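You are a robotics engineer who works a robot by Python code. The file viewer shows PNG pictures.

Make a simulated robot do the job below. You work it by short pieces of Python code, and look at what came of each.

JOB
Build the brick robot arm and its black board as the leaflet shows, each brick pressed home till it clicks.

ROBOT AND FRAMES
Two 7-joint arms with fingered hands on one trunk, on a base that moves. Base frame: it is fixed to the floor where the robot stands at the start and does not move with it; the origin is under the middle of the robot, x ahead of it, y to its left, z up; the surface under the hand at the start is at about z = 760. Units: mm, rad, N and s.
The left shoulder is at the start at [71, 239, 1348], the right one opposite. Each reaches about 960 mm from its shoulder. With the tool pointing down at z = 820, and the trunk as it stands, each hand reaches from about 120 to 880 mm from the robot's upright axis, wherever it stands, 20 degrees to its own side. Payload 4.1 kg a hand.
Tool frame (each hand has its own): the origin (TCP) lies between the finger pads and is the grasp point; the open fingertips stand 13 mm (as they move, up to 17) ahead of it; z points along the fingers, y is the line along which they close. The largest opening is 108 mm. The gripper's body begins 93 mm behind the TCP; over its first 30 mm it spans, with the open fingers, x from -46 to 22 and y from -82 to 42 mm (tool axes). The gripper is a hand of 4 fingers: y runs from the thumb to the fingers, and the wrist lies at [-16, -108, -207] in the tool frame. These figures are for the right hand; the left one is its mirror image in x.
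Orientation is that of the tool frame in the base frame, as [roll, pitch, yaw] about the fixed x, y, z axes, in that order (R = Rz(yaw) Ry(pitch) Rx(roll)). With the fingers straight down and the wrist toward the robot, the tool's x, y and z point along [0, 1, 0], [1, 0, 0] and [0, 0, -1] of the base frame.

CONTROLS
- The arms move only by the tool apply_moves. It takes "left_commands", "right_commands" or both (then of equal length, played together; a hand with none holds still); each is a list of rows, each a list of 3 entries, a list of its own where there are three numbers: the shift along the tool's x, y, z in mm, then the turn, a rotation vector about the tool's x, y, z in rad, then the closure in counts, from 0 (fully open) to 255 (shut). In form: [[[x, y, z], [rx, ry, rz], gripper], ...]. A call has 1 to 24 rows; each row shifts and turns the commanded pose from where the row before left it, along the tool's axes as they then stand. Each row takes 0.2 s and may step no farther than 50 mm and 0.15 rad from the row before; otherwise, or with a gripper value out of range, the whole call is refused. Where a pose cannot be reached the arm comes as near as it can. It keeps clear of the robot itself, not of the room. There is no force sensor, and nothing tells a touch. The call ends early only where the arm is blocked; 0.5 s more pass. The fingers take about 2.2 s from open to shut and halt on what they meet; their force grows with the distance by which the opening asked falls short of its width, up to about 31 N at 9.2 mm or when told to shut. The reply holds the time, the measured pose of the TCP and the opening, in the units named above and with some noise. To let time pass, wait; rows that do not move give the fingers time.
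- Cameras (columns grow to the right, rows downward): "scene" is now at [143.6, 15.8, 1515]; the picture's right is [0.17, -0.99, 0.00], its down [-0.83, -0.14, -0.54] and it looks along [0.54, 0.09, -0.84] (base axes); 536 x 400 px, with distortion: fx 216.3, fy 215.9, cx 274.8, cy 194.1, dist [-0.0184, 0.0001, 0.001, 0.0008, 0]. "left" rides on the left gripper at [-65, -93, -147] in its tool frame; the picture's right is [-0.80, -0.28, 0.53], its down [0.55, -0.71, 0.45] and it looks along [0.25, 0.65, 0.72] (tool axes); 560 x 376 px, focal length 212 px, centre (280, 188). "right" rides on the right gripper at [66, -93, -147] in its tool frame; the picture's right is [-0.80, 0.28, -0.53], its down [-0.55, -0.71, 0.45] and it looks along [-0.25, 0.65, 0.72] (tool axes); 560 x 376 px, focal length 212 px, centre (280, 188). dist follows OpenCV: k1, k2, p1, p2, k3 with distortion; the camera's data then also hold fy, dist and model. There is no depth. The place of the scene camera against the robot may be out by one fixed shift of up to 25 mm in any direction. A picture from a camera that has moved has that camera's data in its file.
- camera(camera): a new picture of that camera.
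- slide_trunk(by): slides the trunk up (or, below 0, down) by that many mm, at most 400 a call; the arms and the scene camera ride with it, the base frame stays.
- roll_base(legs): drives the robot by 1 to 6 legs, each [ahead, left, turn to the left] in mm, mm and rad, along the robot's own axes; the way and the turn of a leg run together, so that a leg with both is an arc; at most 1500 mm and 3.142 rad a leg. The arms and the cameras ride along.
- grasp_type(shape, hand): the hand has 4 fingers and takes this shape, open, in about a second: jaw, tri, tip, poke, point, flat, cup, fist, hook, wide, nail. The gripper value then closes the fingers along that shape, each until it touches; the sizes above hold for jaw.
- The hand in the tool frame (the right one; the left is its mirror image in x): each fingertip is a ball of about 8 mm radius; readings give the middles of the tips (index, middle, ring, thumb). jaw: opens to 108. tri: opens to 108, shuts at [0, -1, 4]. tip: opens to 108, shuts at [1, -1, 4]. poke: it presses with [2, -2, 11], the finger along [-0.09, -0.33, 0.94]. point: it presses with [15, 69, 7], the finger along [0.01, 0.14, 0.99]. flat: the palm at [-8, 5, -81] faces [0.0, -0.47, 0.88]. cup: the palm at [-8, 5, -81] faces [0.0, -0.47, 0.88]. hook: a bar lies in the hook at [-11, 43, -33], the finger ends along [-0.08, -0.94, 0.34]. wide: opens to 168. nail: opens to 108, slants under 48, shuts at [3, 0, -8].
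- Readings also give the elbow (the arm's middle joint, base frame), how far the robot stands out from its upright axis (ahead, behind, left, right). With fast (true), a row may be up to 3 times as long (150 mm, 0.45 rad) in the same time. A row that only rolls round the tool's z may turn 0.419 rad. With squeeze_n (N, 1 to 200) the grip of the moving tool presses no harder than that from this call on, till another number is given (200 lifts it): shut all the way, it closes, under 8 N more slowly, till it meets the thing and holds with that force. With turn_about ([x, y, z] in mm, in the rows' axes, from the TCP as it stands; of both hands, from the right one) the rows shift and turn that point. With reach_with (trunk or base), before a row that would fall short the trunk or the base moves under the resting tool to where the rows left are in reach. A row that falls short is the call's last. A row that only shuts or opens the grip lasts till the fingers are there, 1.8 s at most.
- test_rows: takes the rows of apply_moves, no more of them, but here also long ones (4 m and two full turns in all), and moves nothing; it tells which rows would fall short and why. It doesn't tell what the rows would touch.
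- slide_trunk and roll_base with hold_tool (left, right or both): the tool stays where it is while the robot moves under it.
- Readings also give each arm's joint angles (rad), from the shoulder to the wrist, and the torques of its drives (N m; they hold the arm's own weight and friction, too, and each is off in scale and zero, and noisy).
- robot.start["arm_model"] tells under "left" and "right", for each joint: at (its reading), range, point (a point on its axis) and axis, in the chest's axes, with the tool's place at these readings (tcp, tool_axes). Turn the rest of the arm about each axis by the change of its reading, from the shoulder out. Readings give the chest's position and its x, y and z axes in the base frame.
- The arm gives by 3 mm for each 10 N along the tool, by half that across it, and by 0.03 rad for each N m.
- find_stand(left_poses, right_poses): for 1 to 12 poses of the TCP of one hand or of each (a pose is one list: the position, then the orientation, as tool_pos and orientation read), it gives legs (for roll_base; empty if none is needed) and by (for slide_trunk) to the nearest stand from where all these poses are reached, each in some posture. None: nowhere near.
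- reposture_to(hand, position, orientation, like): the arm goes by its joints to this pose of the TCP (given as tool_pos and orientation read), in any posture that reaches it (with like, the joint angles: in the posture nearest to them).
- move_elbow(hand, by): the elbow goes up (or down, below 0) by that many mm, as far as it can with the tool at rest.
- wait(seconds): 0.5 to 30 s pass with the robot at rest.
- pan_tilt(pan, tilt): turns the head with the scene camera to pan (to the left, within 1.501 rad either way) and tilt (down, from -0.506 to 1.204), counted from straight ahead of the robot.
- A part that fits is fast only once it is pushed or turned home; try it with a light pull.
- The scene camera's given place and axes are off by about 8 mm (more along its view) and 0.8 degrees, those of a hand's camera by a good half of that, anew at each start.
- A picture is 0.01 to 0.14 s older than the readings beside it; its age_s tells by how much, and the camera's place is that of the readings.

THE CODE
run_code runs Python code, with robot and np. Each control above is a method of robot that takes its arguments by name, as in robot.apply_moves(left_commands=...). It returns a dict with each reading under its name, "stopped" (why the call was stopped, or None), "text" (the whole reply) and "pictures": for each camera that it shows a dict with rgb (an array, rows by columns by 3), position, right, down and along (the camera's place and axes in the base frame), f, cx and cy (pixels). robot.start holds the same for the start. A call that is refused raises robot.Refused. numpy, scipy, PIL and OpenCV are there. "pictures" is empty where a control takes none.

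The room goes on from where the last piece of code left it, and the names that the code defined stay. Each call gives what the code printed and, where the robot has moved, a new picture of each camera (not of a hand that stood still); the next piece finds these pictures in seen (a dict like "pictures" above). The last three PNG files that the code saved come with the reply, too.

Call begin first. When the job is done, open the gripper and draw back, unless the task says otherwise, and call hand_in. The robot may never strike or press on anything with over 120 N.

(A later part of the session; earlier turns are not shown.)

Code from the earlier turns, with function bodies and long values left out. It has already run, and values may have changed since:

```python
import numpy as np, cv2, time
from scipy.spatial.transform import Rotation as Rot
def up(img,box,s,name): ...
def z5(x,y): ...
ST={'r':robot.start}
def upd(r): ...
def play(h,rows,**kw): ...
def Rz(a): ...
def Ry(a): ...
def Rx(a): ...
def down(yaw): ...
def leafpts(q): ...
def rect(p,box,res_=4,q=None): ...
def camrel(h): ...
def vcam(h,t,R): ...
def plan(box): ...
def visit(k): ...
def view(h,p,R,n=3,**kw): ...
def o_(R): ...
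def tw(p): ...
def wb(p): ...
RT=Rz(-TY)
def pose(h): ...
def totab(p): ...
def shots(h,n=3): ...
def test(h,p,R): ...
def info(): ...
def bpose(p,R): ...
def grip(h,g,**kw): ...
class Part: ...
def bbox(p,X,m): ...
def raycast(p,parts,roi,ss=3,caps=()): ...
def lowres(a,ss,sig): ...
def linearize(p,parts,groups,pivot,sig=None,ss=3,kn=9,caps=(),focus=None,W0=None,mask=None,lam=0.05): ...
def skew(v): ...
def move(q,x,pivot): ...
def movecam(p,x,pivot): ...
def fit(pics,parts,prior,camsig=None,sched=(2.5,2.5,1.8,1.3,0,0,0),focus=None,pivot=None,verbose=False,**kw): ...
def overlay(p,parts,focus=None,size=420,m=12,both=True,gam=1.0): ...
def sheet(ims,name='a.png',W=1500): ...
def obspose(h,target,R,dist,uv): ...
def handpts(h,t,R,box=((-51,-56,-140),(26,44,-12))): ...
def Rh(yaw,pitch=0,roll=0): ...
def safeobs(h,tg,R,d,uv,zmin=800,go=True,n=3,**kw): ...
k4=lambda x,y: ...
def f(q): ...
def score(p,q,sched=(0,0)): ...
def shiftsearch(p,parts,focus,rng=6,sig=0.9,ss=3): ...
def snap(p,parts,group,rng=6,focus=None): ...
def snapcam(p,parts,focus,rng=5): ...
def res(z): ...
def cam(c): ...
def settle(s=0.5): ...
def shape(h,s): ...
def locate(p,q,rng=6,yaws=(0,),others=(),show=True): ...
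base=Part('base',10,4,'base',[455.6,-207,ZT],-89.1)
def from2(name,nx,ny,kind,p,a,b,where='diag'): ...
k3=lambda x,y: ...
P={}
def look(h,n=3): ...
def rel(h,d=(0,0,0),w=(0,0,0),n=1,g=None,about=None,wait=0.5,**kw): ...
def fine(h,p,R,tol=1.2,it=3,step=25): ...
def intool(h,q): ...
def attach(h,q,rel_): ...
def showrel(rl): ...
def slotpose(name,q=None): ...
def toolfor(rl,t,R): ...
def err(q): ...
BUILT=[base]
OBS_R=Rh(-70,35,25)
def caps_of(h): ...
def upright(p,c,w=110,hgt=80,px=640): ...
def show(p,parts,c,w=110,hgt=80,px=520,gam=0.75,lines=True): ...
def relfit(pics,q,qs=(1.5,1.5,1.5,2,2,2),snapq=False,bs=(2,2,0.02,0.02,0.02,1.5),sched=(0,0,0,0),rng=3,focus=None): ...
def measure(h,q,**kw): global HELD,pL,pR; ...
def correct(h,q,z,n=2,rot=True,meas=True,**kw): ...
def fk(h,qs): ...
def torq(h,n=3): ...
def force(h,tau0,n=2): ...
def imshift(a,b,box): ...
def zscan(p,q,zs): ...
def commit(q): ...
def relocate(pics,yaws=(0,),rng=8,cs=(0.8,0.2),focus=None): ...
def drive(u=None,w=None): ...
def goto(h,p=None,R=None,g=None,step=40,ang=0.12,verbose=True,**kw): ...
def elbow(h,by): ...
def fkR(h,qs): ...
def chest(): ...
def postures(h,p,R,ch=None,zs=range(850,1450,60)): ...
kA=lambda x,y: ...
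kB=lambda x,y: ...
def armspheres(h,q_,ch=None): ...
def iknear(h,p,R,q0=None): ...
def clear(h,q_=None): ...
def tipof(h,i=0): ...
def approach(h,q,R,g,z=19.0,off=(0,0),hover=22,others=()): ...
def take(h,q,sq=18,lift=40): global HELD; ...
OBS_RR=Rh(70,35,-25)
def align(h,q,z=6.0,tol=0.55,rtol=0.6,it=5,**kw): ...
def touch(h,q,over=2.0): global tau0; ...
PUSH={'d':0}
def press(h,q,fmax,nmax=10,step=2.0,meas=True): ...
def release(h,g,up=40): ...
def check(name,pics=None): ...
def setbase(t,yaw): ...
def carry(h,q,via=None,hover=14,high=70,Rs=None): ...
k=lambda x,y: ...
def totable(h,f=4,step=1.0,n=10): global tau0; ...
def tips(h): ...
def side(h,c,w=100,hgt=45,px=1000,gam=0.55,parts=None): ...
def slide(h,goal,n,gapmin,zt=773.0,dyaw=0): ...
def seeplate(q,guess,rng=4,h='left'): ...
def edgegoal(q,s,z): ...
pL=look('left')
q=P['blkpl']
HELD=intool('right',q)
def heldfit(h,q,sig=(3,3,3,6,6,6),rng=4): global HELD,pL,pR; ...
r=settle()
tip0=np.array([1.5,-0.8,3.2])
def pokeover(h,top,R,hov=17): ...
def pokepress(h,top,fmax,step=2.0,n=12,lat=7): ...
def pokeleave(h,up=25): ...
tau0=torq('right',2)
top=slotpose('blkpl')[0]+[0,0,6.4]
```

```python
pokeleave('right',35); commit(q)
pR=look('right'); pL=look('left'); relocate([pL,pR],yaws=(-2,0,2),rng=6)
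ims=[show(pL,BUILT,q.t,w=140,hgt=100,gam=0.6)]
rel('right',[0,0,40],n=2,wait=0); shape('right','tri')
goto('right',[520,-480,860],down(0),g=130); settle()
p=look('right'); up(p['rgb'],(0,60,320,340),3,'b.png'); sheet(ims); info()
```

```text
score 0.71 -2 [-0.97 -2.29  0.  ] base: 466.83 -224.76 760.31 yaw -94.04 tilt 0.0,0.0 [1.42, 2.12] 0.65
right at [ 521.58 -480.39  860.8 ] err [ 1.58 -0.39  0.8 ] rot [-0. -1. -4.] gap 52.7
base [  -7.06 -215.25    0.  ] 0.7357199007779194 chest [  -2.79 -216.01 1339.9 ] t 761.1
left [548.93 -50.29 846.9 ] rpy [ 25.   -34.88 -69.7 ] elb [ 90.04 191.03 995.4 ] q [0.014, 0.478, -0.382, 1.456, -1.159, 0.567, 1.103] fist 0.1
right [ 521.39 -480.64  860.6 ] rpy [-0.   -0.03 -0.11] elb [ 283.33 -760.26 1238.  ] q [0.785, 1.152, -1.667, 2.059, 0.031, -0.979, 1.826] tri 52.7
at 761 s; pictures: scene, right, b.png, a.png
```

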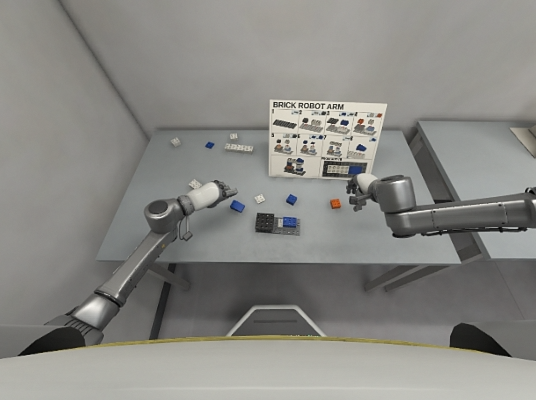

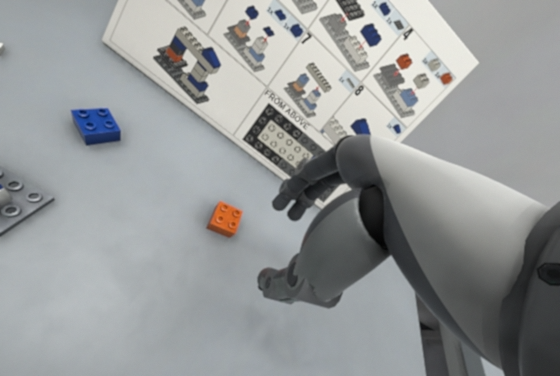

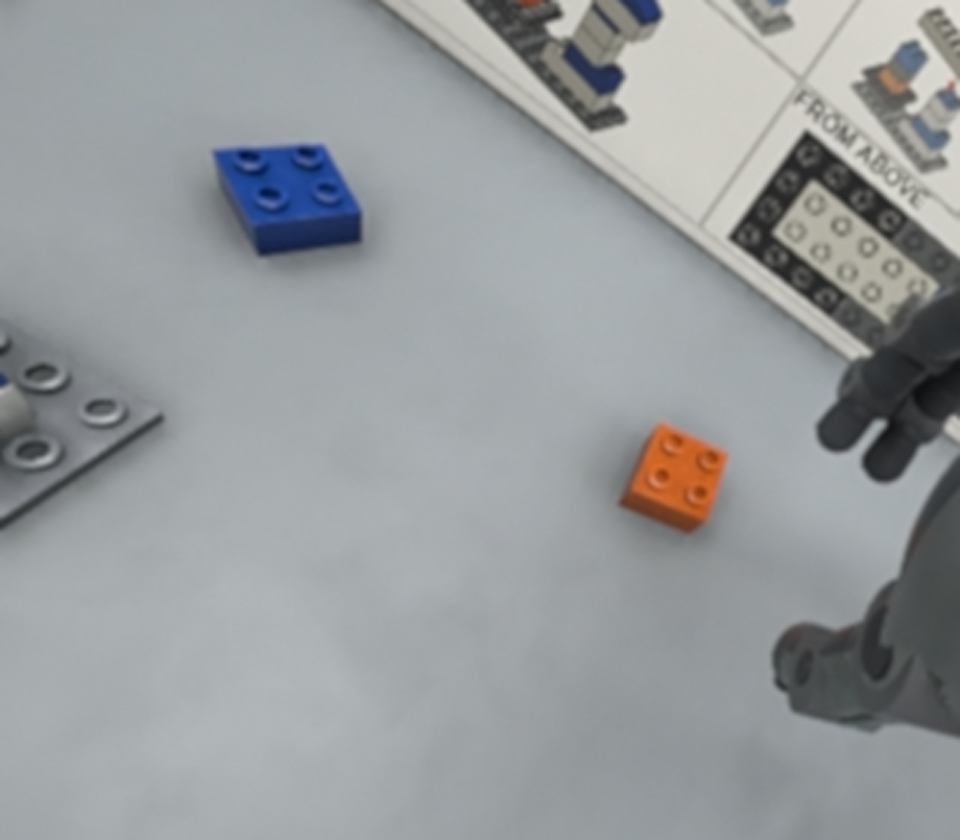

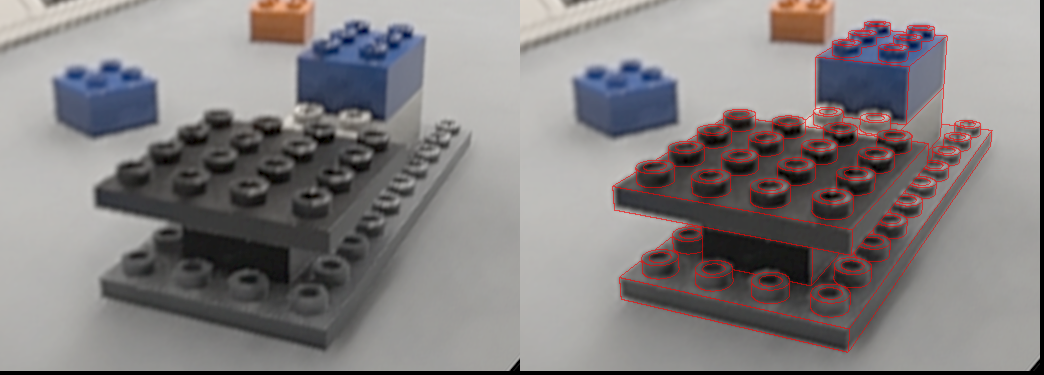

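```python
k=lambda x,y:((x+0.5)/3-0.5,(y+0.5)/3-0.5+60)
P['orange']=from2('orange',2,2,'brick',p,k(659,476),k(709,459)); P['b22']=from2('b22',2,2,'brick',p,k(269,197),k(308,155))
for n in('orange','b22'): locate(p,P[n],rng=3)
def graspyaw(q,pref=0): return min([q.yaw+90*i for i in range(-4,5)],key=lambda y:abs(y-pref))
q=P['orange']; y=graspyaw(q); print(y)
p=approach('right',q,down(y),135,z=19.7)
p=take('right',q,15)
carry('right',q,Rs=base.R@Rz(round((q.yaw-y+90)/90)*90))
pR=look('right'); pL=look('left'); relocate([pL,pR],yaws=(-1,0,1),rng=3,focus=['base','blkpl','b23']) if False else None
measure('right',q)
sheet([show(pp,BUILT+[q],q.t,w=140,hgt=100,gam=0.6) for pp in(pR,pL)])
```

```text
orange: 556.49 -444.83 760.31 yaw -82.40 tilt 0.0,-0.0 score 0.89 [np.float64(3.41)] last [ 0.   -0.   -0.02]
b22: 575.31 -275.97 760.20 yaw -31.21 tilt 0.0,-0.0 score 0.86 [np.float64(2.9)] last [ 0.  0. -0.]
7.595497210211391
at grasp: leaflet 97 palm | back wall 387 palm | side wall 849 cam | table 58 palm
right at [ 556.03 -444.9   827.4 ] err [-0.46 -0.07  0.39] rot [-2. -1. -5.] gap 51.5
right fine 1 err [ 1.08  1.11 -0.21] [ 0.12 -0.02  0.26]
orange: 557.12 -446.23 760.35 yaw -82.24 tilt -0.0,-0.0 score 0.82 [np.float64(2.57)] last [ 0.   -0.    0.01]
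orange: 557.29 -445.92 760.44 yaw -82.02 tilt -0.0,-0.1 | off [ 0.45  0.78 -0.04] in tool [-0.75 -0.56 19.66] rot [  0.02  -0.15 -89.88] 51.5
gap 25.9 [[9.3, 19.0, 5.1], [-10.3, 19.2, 3.9], [-26.5, -7.3, -65.8], [-0.2, -22.0, 3.3]]
gap 25.2
(array([-0.75,  0.05,  0.  ]), np.float64(0.8098683999924365))
orange: 554.84 -447.58 801.17 yaw -82.42 tilt -0.3,-0.1 [np.float64(1.98)] in tool [-0.11 -1.88 18.23] rot [  0.02  -0.25 -90.16]
right fine 2 err [-0.06  1.11 -0.35] [-0.39  0.01  0.33]
leaflet 212 palm | back wall 477 palm | side wall 562 cam | table 105 palm elbow [ 376.16 -516.31 1109.5 ]
orange err [-1.3   0.76 12.34] rot [-0.36  0.79  0.5 ] rms [1.37, 1.14] last 0.07 | base [ 467.65 -225.  ] -93.95
at 779 s; pictures: scene, right, a.png
```

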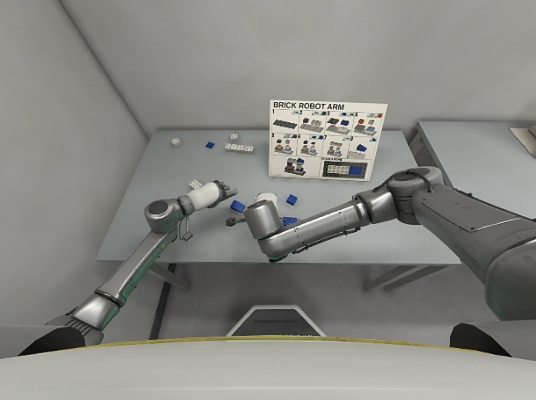

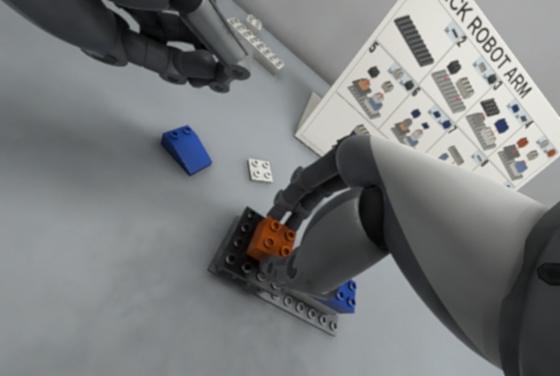

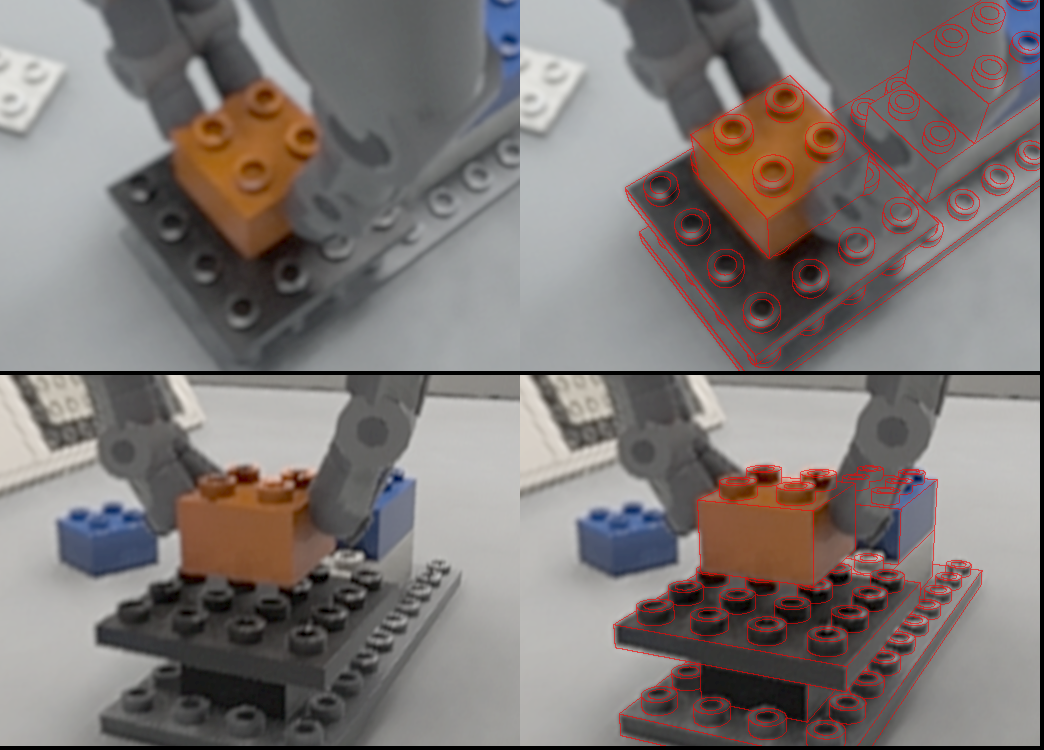

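```python
ok=align('right',q,6.2); print(ok)
if ok:
    touch('right',q,over=1.5); e,w=err(q)
    if np.abs(e[:2]).max()<0.6 and e[2]<4.2:
        grip('right',255,squeeze_n=25); press('right',q,15,nmax=8,step=1.5)
sheet([show(pp,BUILT+[q],q.t,w=120,hgt=85,gam=0.6) for pp in(pL,)])
```

```text
tcp [ 472.12 -176.32  820.5 ]
orange err [-0.3  -0.21  7.57] rot [ 0.15 -0.65  0.79] rms [1.3, 1.17] last 0.72 | base [ 468.19 -224.78] -93.94
tcp [ 473.52 -177.2   818.9 ]
orange err [0.5  0.95 6.7 ] rot [-0.07  0.55 -0.2 ] rms [1.56, 1.04] last 0.03 | base [ 468.23 -225.1 ] -93.97
tcp [ 472.54 -177.93  818.5 ]
orange err [-1.1  -0.83  6.22] rot [-0.13 -0.39 -0.01] rms [1.43, 1.1] last 0.03 | base [ 468.81 -224.6 ] -93.95
tcp [ 472.31 -176.7   817.8 ]
orange err [-0.05  0.21  5.52] rot [-0.22 -0.43 -0.02] rms [1.43, 1.09] last 0.03 | base [ 468.99 -224.5 ] -93.96
True
F [-0.17 -0.99 -1.65]
orange err [ 0.34 -0.07  3.15] rot [ 0.32 -0.13  0.33] rms [1.36, 1.07] last 0.02 | base [ 469.02 -224.11] -94.4
0 F [-0.96 -0.6  -5.36] dz -0.4 22.4 [3.5, 4.4, 3.3]
1 F [-0.19  0.61 -8.21] dz -0.7 22.4 [3.5, 4.3, 3.3]
2 F [ 0.66  1.33 -9.33] dz -0.8 22.5 [3.5, 4.3, 3.3]
3 F [-2.23 -0.05 -8.54] dz -1.5 22.3 [3.5, 4.3, 3.3]
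4 F [-0.44  0.92 -8.11] dz -4.4 22.2 [3.5, 3.8, 3.3]
5 F [  0.31   1.8  -10.92] dz -4.7 22.3 [3.5, 3.8, 3.3]
6 F [ -0.74   1.83 -14.04] dz -4.9 22.3 [3.5, 3.8, 3.3]
7 F [  1.69   2.87 -18.38] dz -4.2 22.3 [3.5, 3.1, 3.3]
zscan [ 4.92  6.32 10.43 11.83 12.6 ]
orange err [ 0.42 -0.07 -0.26] rot [-0.06 -0.33  1.04] rms [1.58, 1.08] last 0.07 | base [ 468.79 -223.48] -95.38
in tool [ 1.15 -1.38 18.9 ] rot [ -0.45  -0.44 -89.7 ]
at 803 s; pictures: scene, right, a.png
```

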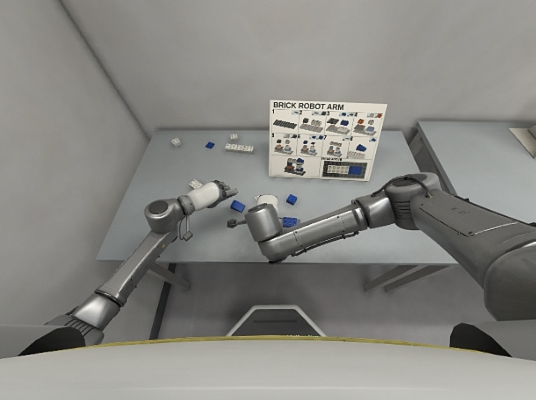

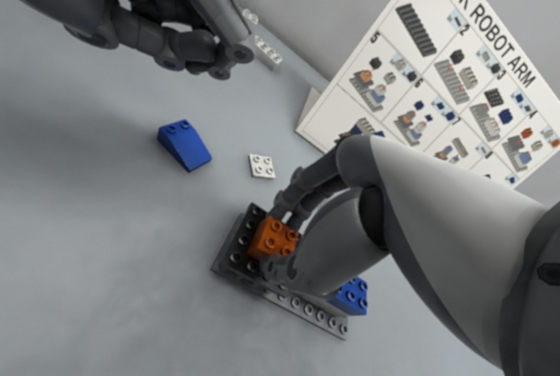

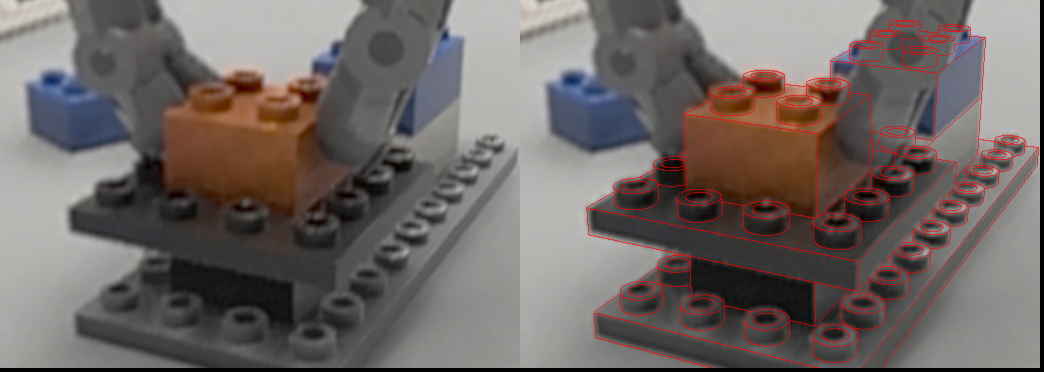

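```python
release('right',150); commit(q)
pR=look('right'); pL=look('left'); relocate([pL,pR],yaws=(-2,0,2),rng=5)
ims=[show(pL,BUILT,q.t,w=140,hgt=100,gam=0.6)]; sheet(ims)
def parkright():
    t,R=pose('right'); 
    if t[2]<915: goto('right',[t[0],t[1],925],R,verbose=False)
    goto('right',[400,-580,925],down(20),verbose=False)
    if (RT@ST['r']['right_elbow'])[2]<1080: elbow('right',100)
parkright()
rel('left',[0,20,70],n=3,wait=0); goto('left',[560,20,920],down(-10)); shape('left','tri')
drive(u=230); print(clear('right'))
```

```text
unload [-0.52  0.18 -4.94]
unload [-0.99 -0.16 -4.16]
unload [-0.92 -0.3   1.  ]
gap 42.8
score 0.75 0 [-1.97 -2.08  0.  ] base: 467.08 -224.84 760.31 yaw -94.84 tilt 0.1,0.1 [1.29, 1.87] 0.03
left at [559.33  16.04 921.5 ] err [-0.67 -3.96  1.5 ] rot [-5.  4.  5.] gap 0.1
base [ 230.94 -215.41    0.  ] 0.850311459804086 chest [ 236.61 -217.04 1339.3 ] t 827.1
left [797.6   18.64 920.5 ] rpy [ -0.11  -0.03 -10.14] elb [397.05 119.45 981.2 ] q [0.175, 0.246, 0.096, 1.929, -2.786, 1.464, 3.018] tri 105.9
right [ 637.54 -580.42  925.3 ] rpy [ 0.17 -0.15 20.  ] elb [ 395.35 -828.1  1364.5 ] q [0.67, 1.648, -1.738, 2.234, -0.393, -0.476, 1.806] tri 42.7
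leaflet 94 palm | back wall 306 palm | side wall 1009 cam | table 204 palm
at 827 s; pictures: scene, right, left, a.png
```

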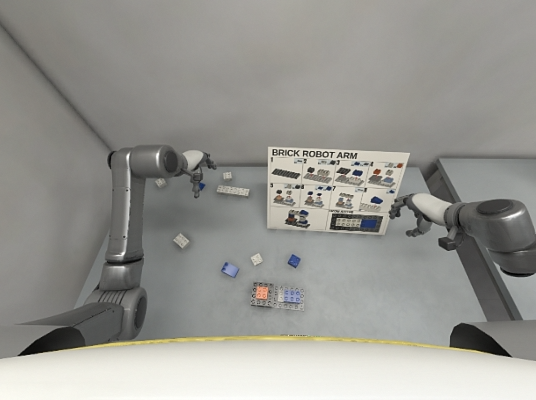

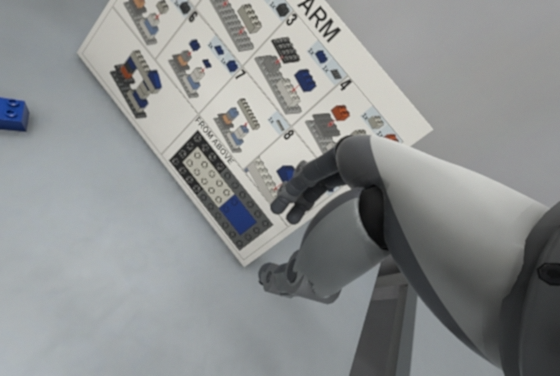

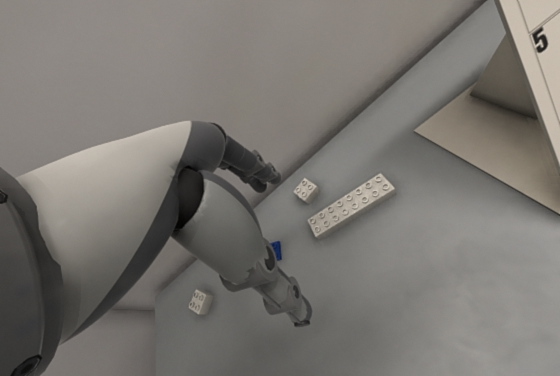

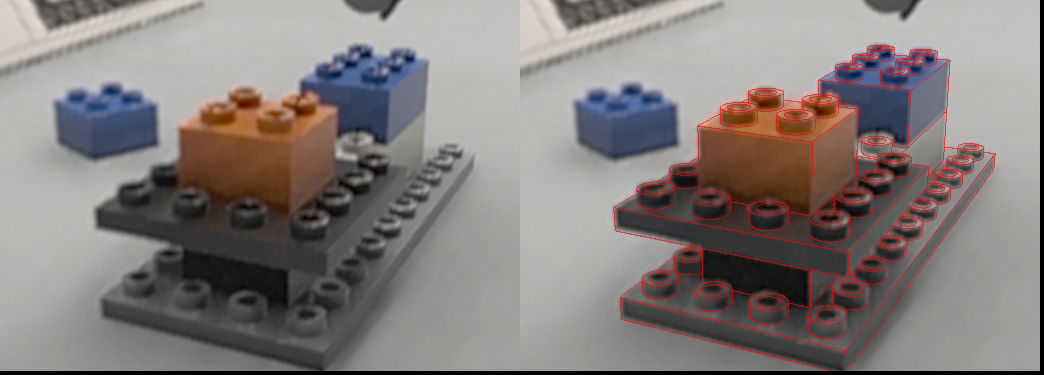

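```python
def repost(h,p,R,like):
    b=bpose(p,R); r=upd(robot.reposture_to(hand=h,position=b[:3],orientation=b[3:],like=[float(x) for x in like])); settle(); info(); return r
print(test('left',[700,60,960],down(-10)))
for e,q_ in postures('left',np.array([700,80,960.]),down(-10),zs=(1000,1060,1120)): print(e,q_)
```

```text
every row is in reach
[ 312.74  200.45 1000.  ] [-0.03  0.5  -0.22  2.37  0.34 -1.53  0.33]
[ 321.41  284.34 1060.  ] [-0.    0.78 -0.4   2.38  0.38 -1.37  0.61]
[ 340.91  334.54 1120.  ] [ 0.07  0.99 -0.57  2.38  0.38 -1.23  0.83]
at 827 s; pictures: scene
```

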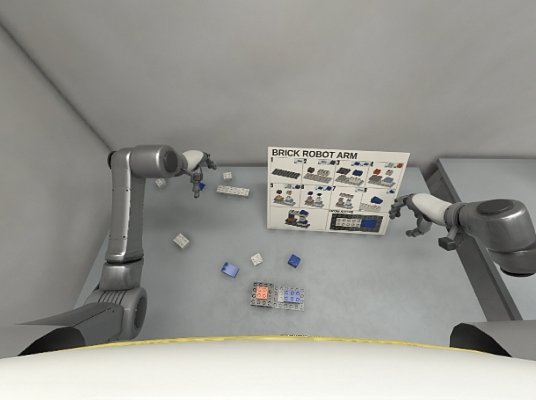

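```python
goto('left',[690,140,970],down(-10)); print(clear('left'))
ps_=postures('left',np.array([700,140,970.]),down(-10),zs=(1030,)); print(ps_)
r=repost('left',np.array([700,140,970.]),down(-10),ps_[0][1]); print(clear('left'))
```

```text
left at [690.83 140.5  967.7 ] err [ 0.83  0.5  -2.3 ] rot [-1. -1. -2.] gap 105.6
leaflet 326 palm | back wall 256 palm | side wall 195 fore | table 148 elbow
[(array([ 297.94,  250.06, 1030.  ]), array([-0.07,  0.64, -0.1 ,  2.34,  0.52, -1.45,  0.31]))]
base [ 230.94 -215.41    0.  ] 0.850311459804086 chest [ 236.53 -214.07 1340.8 ] t 833.1
left [700.25 141.01 969.7 ] rpy [  0.    -0.03 -10.25] elb [ 295.37  258.27 1035.8 ] q [-0.079, 0.654, -0.103, 2.354, 0.52, -1.436, 0.323] tri 105.6
right [ 637.83 -580.2   926.6 ] rpy [ 0.06 -0.15 20.  ] elb [ 397.   -828.21 1364.3 ] q [0.67, 1.646, -1.738, 2.231, -0.393, -0.475, 1.806] tri 42.7
leaflet 325 palm | back wall 246 palm | side wall 148 elbow | table 195 elbow
at 833 s; pictures: scene, left
```

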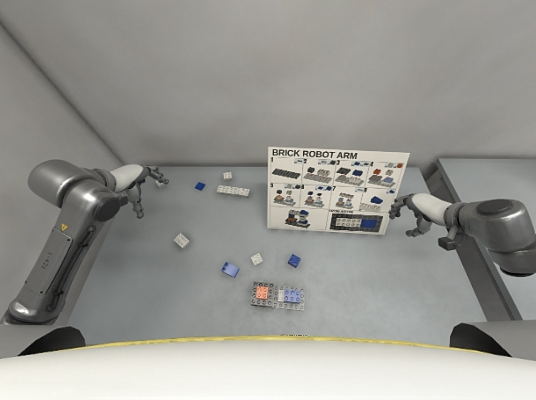

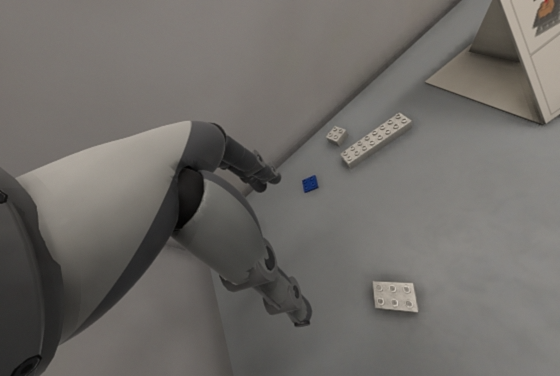

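```python
q=P['w22a']; y=graspyaw(q,-80); print(y)
goto('left',[880,30,880],down(y),g=132); print(clear('left')); settle()
p=look('left'); locate(p,q,rng=4)
p=approach('left',q,down(graspyaw(q,-80)),132,z=16.5)
print(clear('left'))
p=take('left',q,15,lift=60)
sheet([show(p,[q],q.t+[0,0,10],w=120,hgt=90)])
```

```text
-78.74793089265577
left at [879.26  30.17 880.8 ] err [-0.74  0.17  0.8 ] rot [-1. -0.  6.] gap 52.2
leaflet 179 palm | back wall 68 palm | side wall 190 elbow | table 164 palm
w22a: 927.09 -10.47 760.31 yaw -168.83 tilt -0.0,-0.0 score 0.74 [np.float64(3.33)] last [-0.01  0.01  0.01]
at grasp: leaflet 197 palm | back wall 17 palm | side wall 295 elbow | table 55 palm
left at [927.32 -10.57 825.  ] err [ 0.23 -0.11  1.19] rot [ 2.  3. -1.] gap 52.3
left fine 2 err [1.68 0.47 0.19] [0.09 0.02 0.11]
w22a: 927.78 -11.31 760.31 yaw -168.60 tilt 0.0,0.0 score 0.75 [np.float64(4.98)] last [ 0.   -0.    0.02]
w22a: 927.72 -11.70 760.39 yaw -168.59 tilt -0.0,-0.0 | off [ 0.99  0.57 -0.59] in tool [-1.08  0.38 15.91] rot [  0.05   0.03 -89.75] 51.7
leaflet 195 palm | back wall 19 palm | side wall 290 elbow | table 58 palm
gap 26.4 [[-10.3, 19.5, 4.6], [9.1, 19.1, 4.5], [26.9, -7.1, -65.2], [0.8, -23.4, 3.3]]
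gap 25.2
(array([0.33, 1.67, 0.  ]), np.float64(0.8396460901302204))
w22a: 927.15 -11.44 820.19 yaw -168.40 tilt 0.3,1.5 [np.float64(4.58)] in tool [-0.56 -1.02 16.61] rot [ -0.52  -1.39 -89.56]
at 851 s; pictures: scene, left, a.png
```

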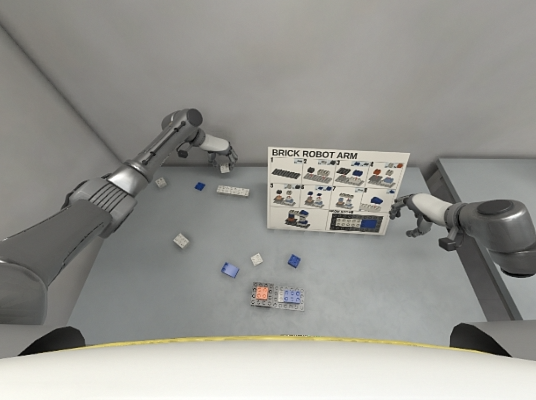

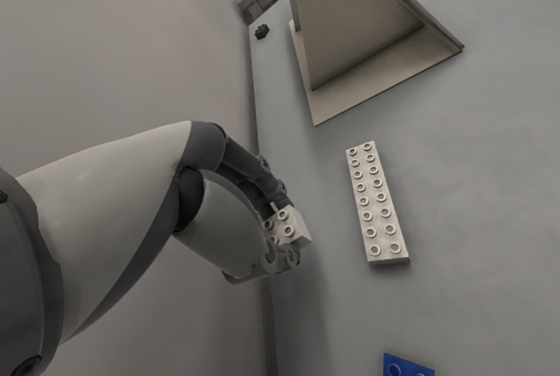

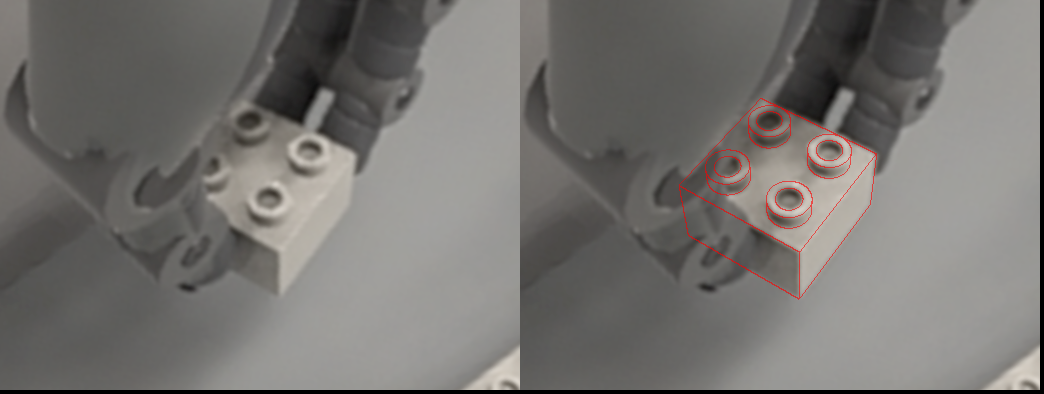

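```python
def observe(h,name,dz=52,dw=130):
    ts,_=slotpose(name); sg=1 if h=='left' else -1; R=OBS_R if h=='left' else OBS_RR
    t=ts+[85,sg*dw,dz]; t[2]=max(t[2],842)
    if ST['r'][h+'_shape']!='fist': shape(h,'fist')
    if np.linalg.norm(pose(h)[0]-t)>70: goto(h,t+[-5,sg*30,45],R,verbose=False)
    goto(h,t,R,verbose=False); settle(); print(h,clear(h),ST['r'][h+'_joint angles'])
def placeR(q,yaw=0):
    """the seat orientation that leaves the tool nearest the given yaw"""
    ks=(0,90,180,270) if q.nx==q.ny else ((0,) if q.kind=='slope' else (0,180))
    return min([base.R@Rz(k) for k in ks],key=lambda R_:Rot.from_matrix(down(yaw).T@R_@HELD[1].T).magnitude())
goto('left',[800,20,890],down(-40))
drive(u=0)
observe('right','w22a')
pR=look('right'); pL=look('left'); relocate([pR,pL],yaws=(0,),rng=5)
attach('left',q,HELD); carry('left',q,Rs=placeR(q))
measure('left',q)
sheet([show(pp,BUILT+[q],q.t,w=140,hgt=100,gam=0.7) for pp in(pR,pL)])
```

```text
left at [797.89  21.49 892.  ] err [-2.11  1.49  2.  ] rot [-2. -2. -1.] gap 25.2
base [  -3.5  -217.88    0.  ] 1.365973475421825 chest [   2.25 -217.65 1341.3 ] t 855.4
left [561.84  23.43 891.7 ] rpy [  0.17  -0.26 -39.76] elb [ 171.65  229.28 1029.9 ] q [0.222, 0.583, -0.403, 1.965, 0.707, -1.22, -0.084] tri 25.2
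right [ 407.8  -577.17  926.5 ] rpy [ 0.11 -0.03 20.4 ] elb [ 166.15 -825.13 1365.1 ] q [0.668, 1.648, -1.738, 2.232, -0.394, -0.476, 1.808] tri 42.7
right leaflet 189 palm | back wall 447 palm | side wall 854 palm | table 109 cam [0.613, 1.061, -1.388, 1.567, -2.175, -0.454, 2.862]
score 0.74 0 [1.9  5.87 0.  ] base: 466.56 -224.38 760.31 yaw -94.94 tilt 0.1,0.1 [2.05, 5.92] 0.36
left fine 1 err [-0.09  0.33  1.09] [0.05 0.06 0.33]
leaflet 221 palm | back wall 483 palm | side wall 367 elbow | table 117 palm elbow [169.83  40.19 969.5 ]
w22a err [-1.48  1.5  15.07] rot [0.75 0.18 0.96] rms [1.76, 1.9] last 0.02 | base [ 467.37 -224.12] -95.11
at 867 s; pictures: scene, right, left, a.png
```

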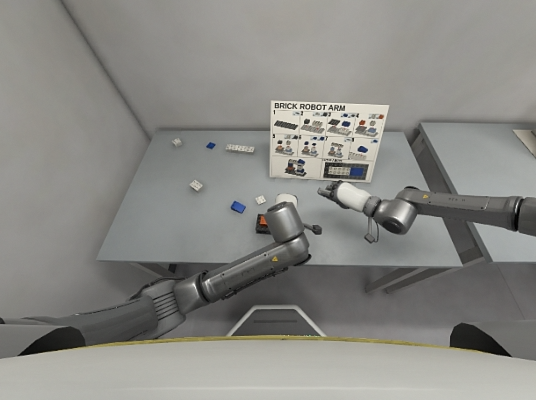

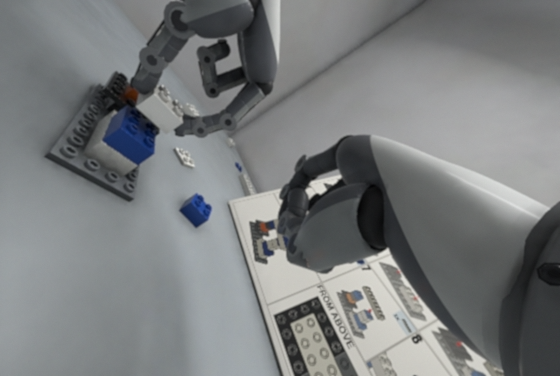

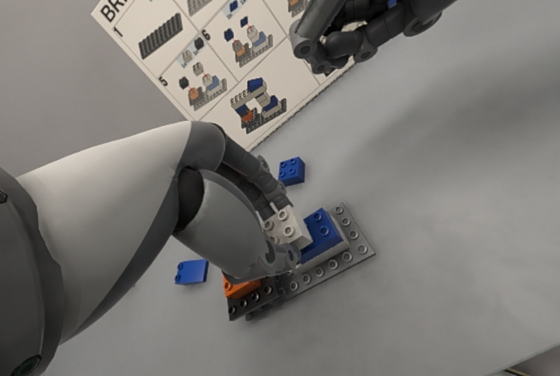

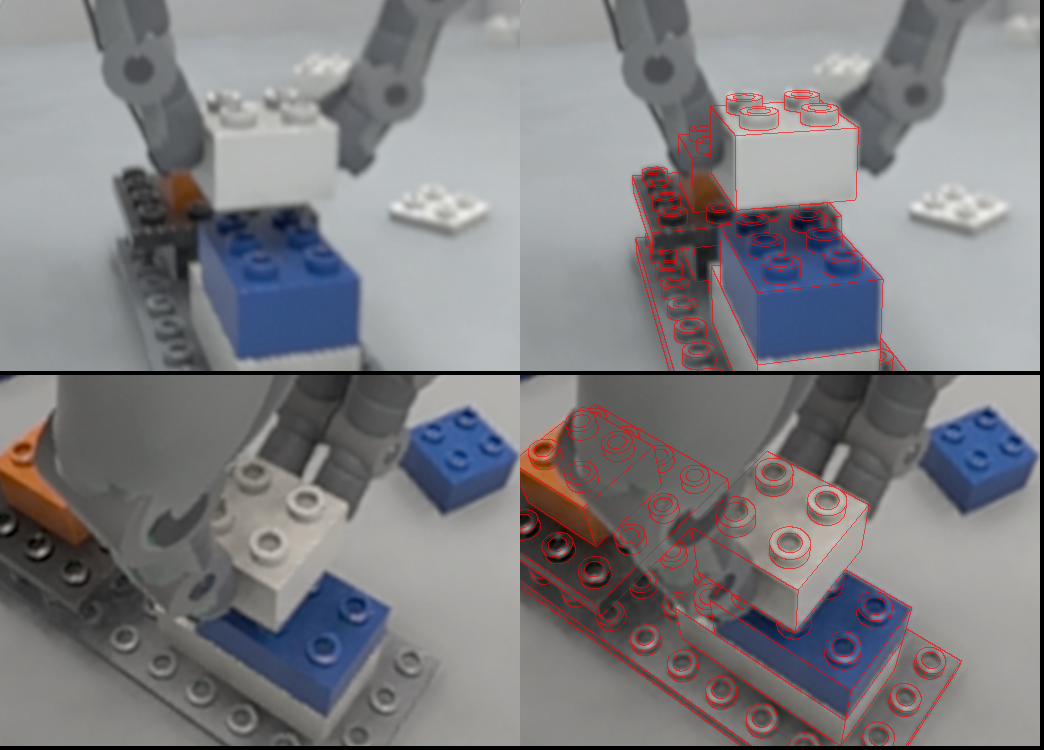

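```python
def seat(h,q,fmax=20,over=1.5,sq=28,**kw):
    ok=align(h,q,6.2,**kw); print('aligned',ok)
    if not ok: return False
    touch(h,q,over=over); e,w=err(q)
    if np.abs(e[:2]).max()>0.65 or e[2]>4.2: print('not engaged'); return False
    grip(h,255,squeeze_n=sq); press(h,q,fmax,nmax=12,step=1.6); return True
seat('left',q)
sheet([show(pp,BUILT+[q],q.t,w=120,hgt=85,gam=0.7) for pp in(pR,)])
```

```text
tcp [ 468.08 -256.71  827.6 ]
w22a err [ 1.77 -0.68  6.03] rot [ 0.34 -0.13 -0.02] rms [1.88, 1.7] last 0.11 | base [ 466.64 -223.66] -95.06
tcp [ 465.9  -256.95  826.9 ]
w22a err [-0.29 -0.56  6.15] rot [ 0.17 -0.15 -0.04] rms [1.67, 1.88] last 0.05 | base [ 466.86 -223.11] -95.12
tcp [ 465.9  -256.95  826.9 ]
w22a err [-0.29 -0.65  6.23] rot [ 0.28 -0.   -0.01] rms [1.7, 1.63] last 0.01 | base [ 466.91 -222.66] -95.14
tcp [ 465.5  -254.61  828.3 ]
w22a err [-0.45  0.51  6.36] rot [ 0.29 -0.24 -0.13] rms [1.61, 1.72] last 0.03 | base [ 466.59 -223.07] -95.14
aligned True
F [ 0.07 -0.69 -3.81]
w22a err [-0.16 -0.29  3.78] rot [ 0.67 -0.05  0.04] rms [1.85, 1.8] last 0.03 | base [ 466.99 -222.7 ] -95.61
0 F [-1.07 -0.69 -5.02] dz -0.2 22.2 [3.8, 4.1, 2.5]
1 F [-1.89 -0.97 -7.06] dz -1.5 22.2 [4.3, 4.1, 2.5]
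2 F [ 0.15  0.4  -8.49] dz -1.8 22.2 [5.0, 4.1, 2.5]
3 F [ 1.27 -1.12 -9.19] dz -3.0 22.3 [5.0, 4.1, 2.5]
4 F [  1.34  -1.89 -12.32] dz -3.3 22.7 [5.0, 3.4, 2.5]
5 F [  1.12  -3.7  -15.97] dz -4.5 22.8 [5.0, 3.4, 2.5]
6 F [  2.07  -1.87 -18.99] dz -4.9 23.0 [5.0, 4.3, 2.3]
7 F [  0.33  -3.33 -21.07] dz -4.3 23.0 [5.0, 4.3, 2.3]
zscan [10.42 10.14 10.39 11.37 11.47]
w22a err [ 0.06 -0.15  0.09] rot [0.77 0.18 0.14] rms [1.56, 1.87] last 0.08 | base [ 466.54 -222.79] -95.5
in tool [ 1.13 -4.26 15.17] rot [ -1.44  -0.05 -89.64]
at 890 s; pictures: scene, left, a.png
```

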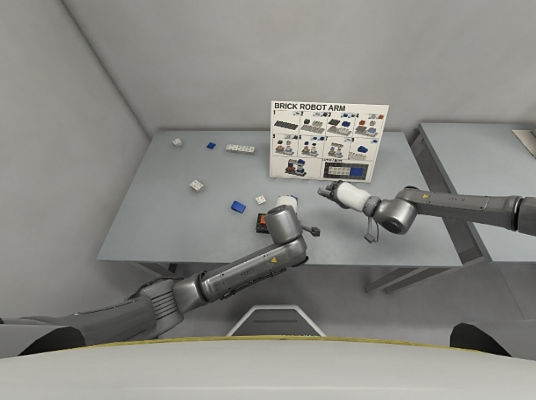

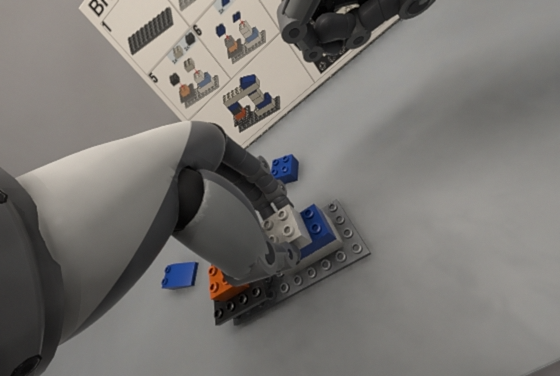

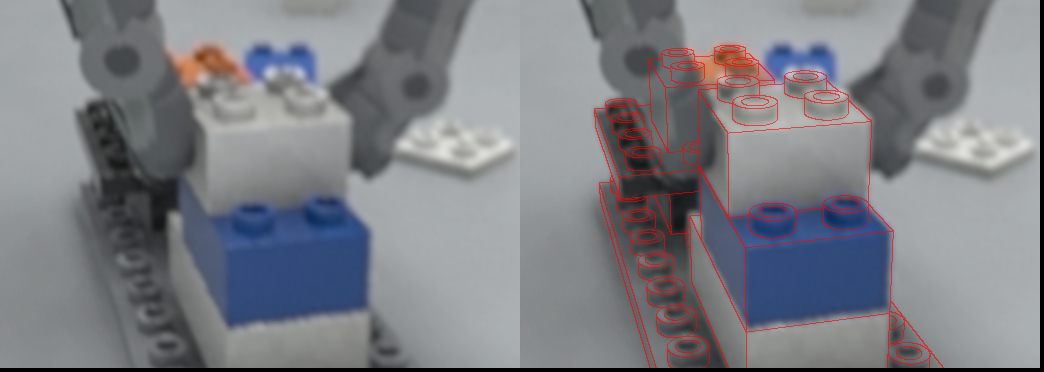

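```python
release('left',150); commit(q)
pR=look('right'); pL=look('left'); relocate([pR,pL],yaws=(-2,0,2),rng=5)
sheet([show(pR,BUILT,q.t,w=140,hgt=100,gam=0.7)])
rel('left',[0,0,50],n=2,wait=0); goto('left',[520,60,925],down(0))
if (RT@ST['r']['left_elbow'])[2]<1040: elbow('left',60)
rel('right',[0,-30,60],n=3,wait=0); parkright(); shape('right','tri'); info()
```

```text
unload [-0.8   0.7  -6.36]
unload [ 0.24  0.9  -4.62]
unload [-0.83  0.38 -2.36]
unload [-0.14  0.49  1.17]
gap 46.4
score 0.69 0 [2.48 8.03 0.  ] base: 467.42 -220.48 760.31 yaw -95.95 tilt 0.1,0.1 [2.17, 4.99] 0.57
left at [521.92  62.37 924.  ] err [ 1.92  2.37 -1.  ] rot [-2.  0. -8.] gap 46.4
base [  -3.5  -217.88    0.  ] 1.365973475421825 chest [   0.67 -217.66 1341.4 ] t 911.6
left [520.63  61.63 922.5 ] rpy [ 0.    0.02 -0.34] elb [ 137.7   260.71 1046.  ] q [0.14, 0.7, -0.55, 2.176, 0.227, -1.363, 0.801] tri 46.4
right [ 398.98 -576.51  923.7 ] rpy [ 0.06 -0.15 19.88] elb [ 157.83 -828.73 1361.1 ] q [0.604, 1.649, -1.693, 2.251, -0.41, -0.503, 1.806] tri 100.2
at 912 s; pictures: scene, right, left, a.png
```

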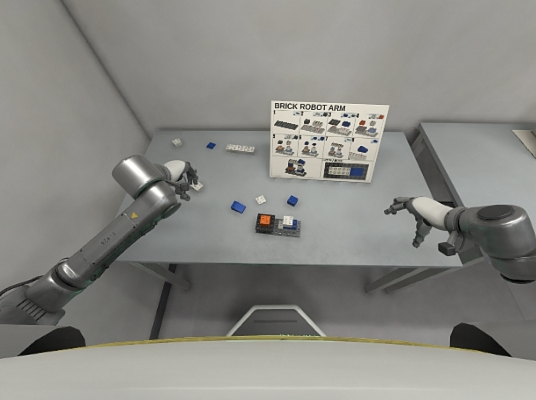

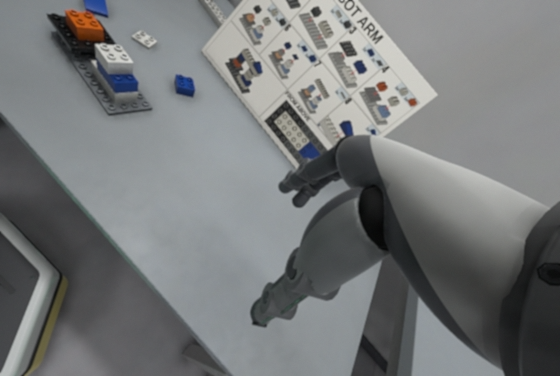

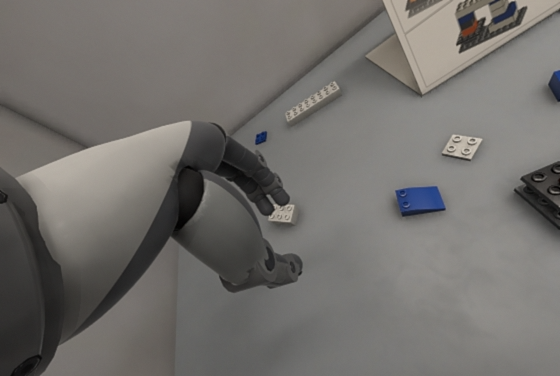

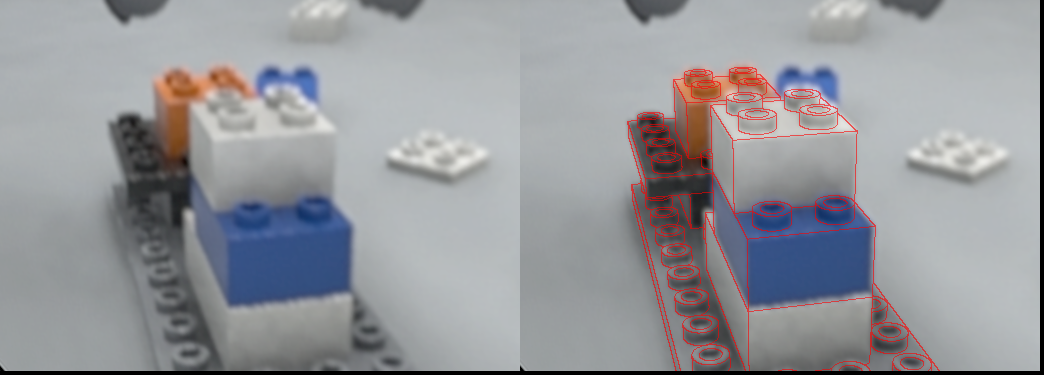

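```python
pR=look('right'); relocate([pR],yaws=(-1,0,1),rng=5,cs=(0.3,0.1))
drive(u=240)
goto('left',[830,260,880],down(0),g=132); settle(); print(clear('left'))
p=look('left'); up(p['rgb'],(230,60,480,300),4,'a.png')
```

```text
score 0.78 0 [ 2.06 -0.02  0.  ] base: 468.25 -221.61 760.32 yaw -95.96 tilt 0.0,0.1 [2.66] 0.01
base [ 242.77 -216.52    0.  ] 1.0794945778564156 chest [ 246.44 -216.24 1341.4 ] t 914.7
left [766.71  58.85 923.1 ] rpy [-0.06  0.09 -0.74] elb [ 381.37  259.24 1045.5 ] q [0.14, 0.7, -0.55, 2.176, 0.227, -1.363, 0.801] tri 46.4
right [ 639.72 -579.87  923.9 ] rpy [ 0.23  0.21 19.48] elb [ 401.2  -831.47 1358.3 ] q [0.613, 1.649, -1.698, 2.253, -0.393, -0.501, 1.796] tri 105.5
left at [831.79 259.78 879.2 ] err [ 1.79 -0.22 -0.8 ] rot [-3. -3. -6.] gap 51.2
leaflet 370 cam | back wall 117 palm | side wall 87 elbow | table 161 palm
at 917 s; pictures: scene, right, left, a.png
```

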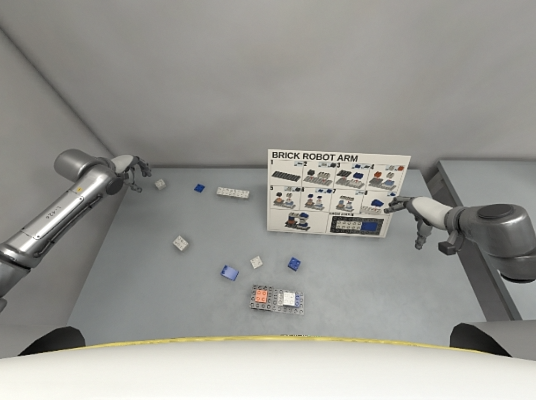

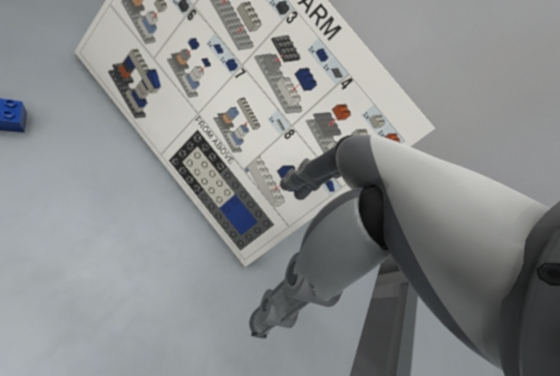

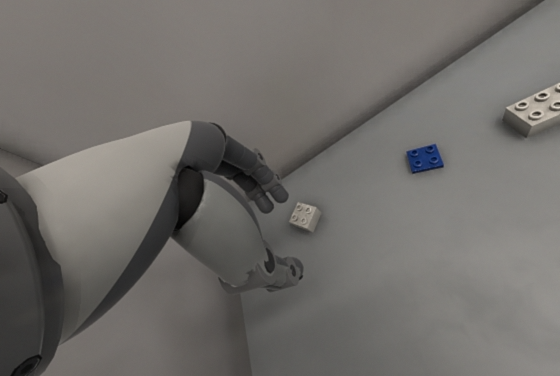

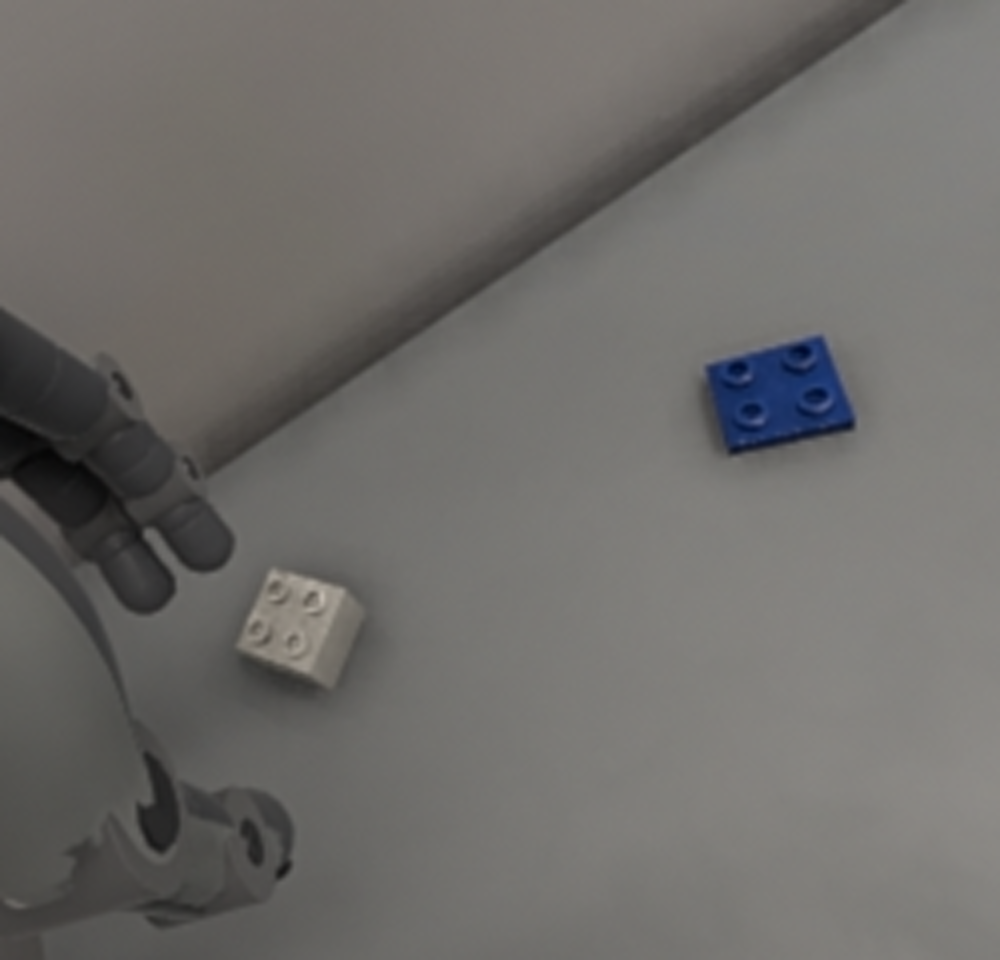

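```python
k=lambda x,y:((x+0.5)/4-0.5+230,(y+0.5)/4-0.5+60)
q=P['w22b']=from2('w22b',2,2,'brick',p,k(258,631),k(313,599)); locate(p,q,rng=3); locate(p,P['bluepl'],rng=4)
for pref in(-45,45):
    y=graspyaw(q,pref); q_,e=iknear('left',q.t+[0,0,16],down(y)); print(y,e,clear('left',q_),q_)
```

```text
w22b: 896.24 266.10 760.29 yaw -139.28 tilt 0.0,-0.0 score 0.81 [np.float64(3.22)] last [0.01 0.01 0.01]
bluepl: 882.89 102.05 760.24 yaw -113.73 tilt 0.0,0.0 score 0.87 [np.float64(2.59)] last [ 0.    0.   -0.02]
-49.280122175891364 0.031780018225449465 leaflet 432 elbow | back wall 44 palm | side wall 59 wrist3 | table 54 palm [ 0.61  0.63 -0.21  0.72  1.34 -1.11 -1.29]
40.719877824108636 0.005969564689732469 leaflet 296 fore | back wall 61 palm | side wall 157 palm | table 54 palm [ 0.36  0.53 -0.4   1.17  0.05 -1.02  1.14]
at 917 s; pictures: none, as the robot has not moved
```

```python
y=graspyaw(q,45)
goto('left',[880,255,870],down(y))
p=approach('left',q,down(y),132,z=16.5); print(clear('left'))
p=take('left',q,15,lift=70); HELD_L=HELD
sheet([show(p,[q],q.t+[0,0,10],w=120,hgt=90)])
goto('left',[760,100,940],down(0)); info()
```

```text
left at [879.04 255.05 872.3 ] err [-0.96  0.05  2.3 ] rot [ 3.  2. -1.] gap 51.2
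at grasp: leaflet 296 fore | back wall 61 palm | side wall 157 palm | table 55 palm
left at [897.41 267.27 820.7 ] err [ 1.17  1.16 -3.09] rot [-3.  3. -4.] gap 51.3
left fine 2 err [1.96 0.69 1.11] [ 0.42 -0.14  0.25]
w22b: 896.01 265.14 760.29 yaw -138.96 tilt 0.0,-0.0 score 0.79 [np.float64(2.14)] last [0.02 0.02 0.02]
w22b: 896.55 265.12 760.31 yaw -139.15 tilt 0.0,0.0 | off [ 1.77 -1.52  1.09] in tool [ 2.26 -0.48 17.6 ] rot [  0.12  -0.42 179.88] 51.3
leaflet 292 fore | back wall 63 palm | side wall 160 palm | table 58 palm
gap 26.2 [[-9.7, 19.3, 4.1], [10.3, 18.8, 3.8], [26.9, -7.2, -65.0], [0.7, -24.1, 2.4]]
gap 25.7
(array([-0.66, -1.96,  0.  ]), np.float64(0.7593745106860694))
w22b: 896.12 263.39 830.57 yaw -137.23 tilt -2.3,-0.1 [np.float64(1.68)] in tool [ 0.38 -3.71 15.81] rot [   1.92   -1.83 -178.26]
left at [759.56 100.92 939.4 ] err [-0.44  0.92 -0.6 ] rot [-0.  2.  4.] gap 24.7
base [ 242.77 -216.52    0.  ] 1.0794945778564156 chest [ 247.04 -216.64 1340.9 ] t 933.5
left [759.56 100.92 939.4 ] rpy [-0.    0.09  0.23] elb [ 366.06  284.93 1063.  ] q [0.089, 0.775, -0.457, 2.217, 0.305, -1.346, 0.773] tri 24.7
right [ 639.56 -579.71  923.9 ] rpy [ 0.11  0.15 19.43] elb [ 398.94 -830.   1359.4 ] q [0.613, 1.649, -1.698, 2.253, -0.391, -0.501, 1.796] tri 105.5
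at 933 s; pictures: scene, left, a.png
```

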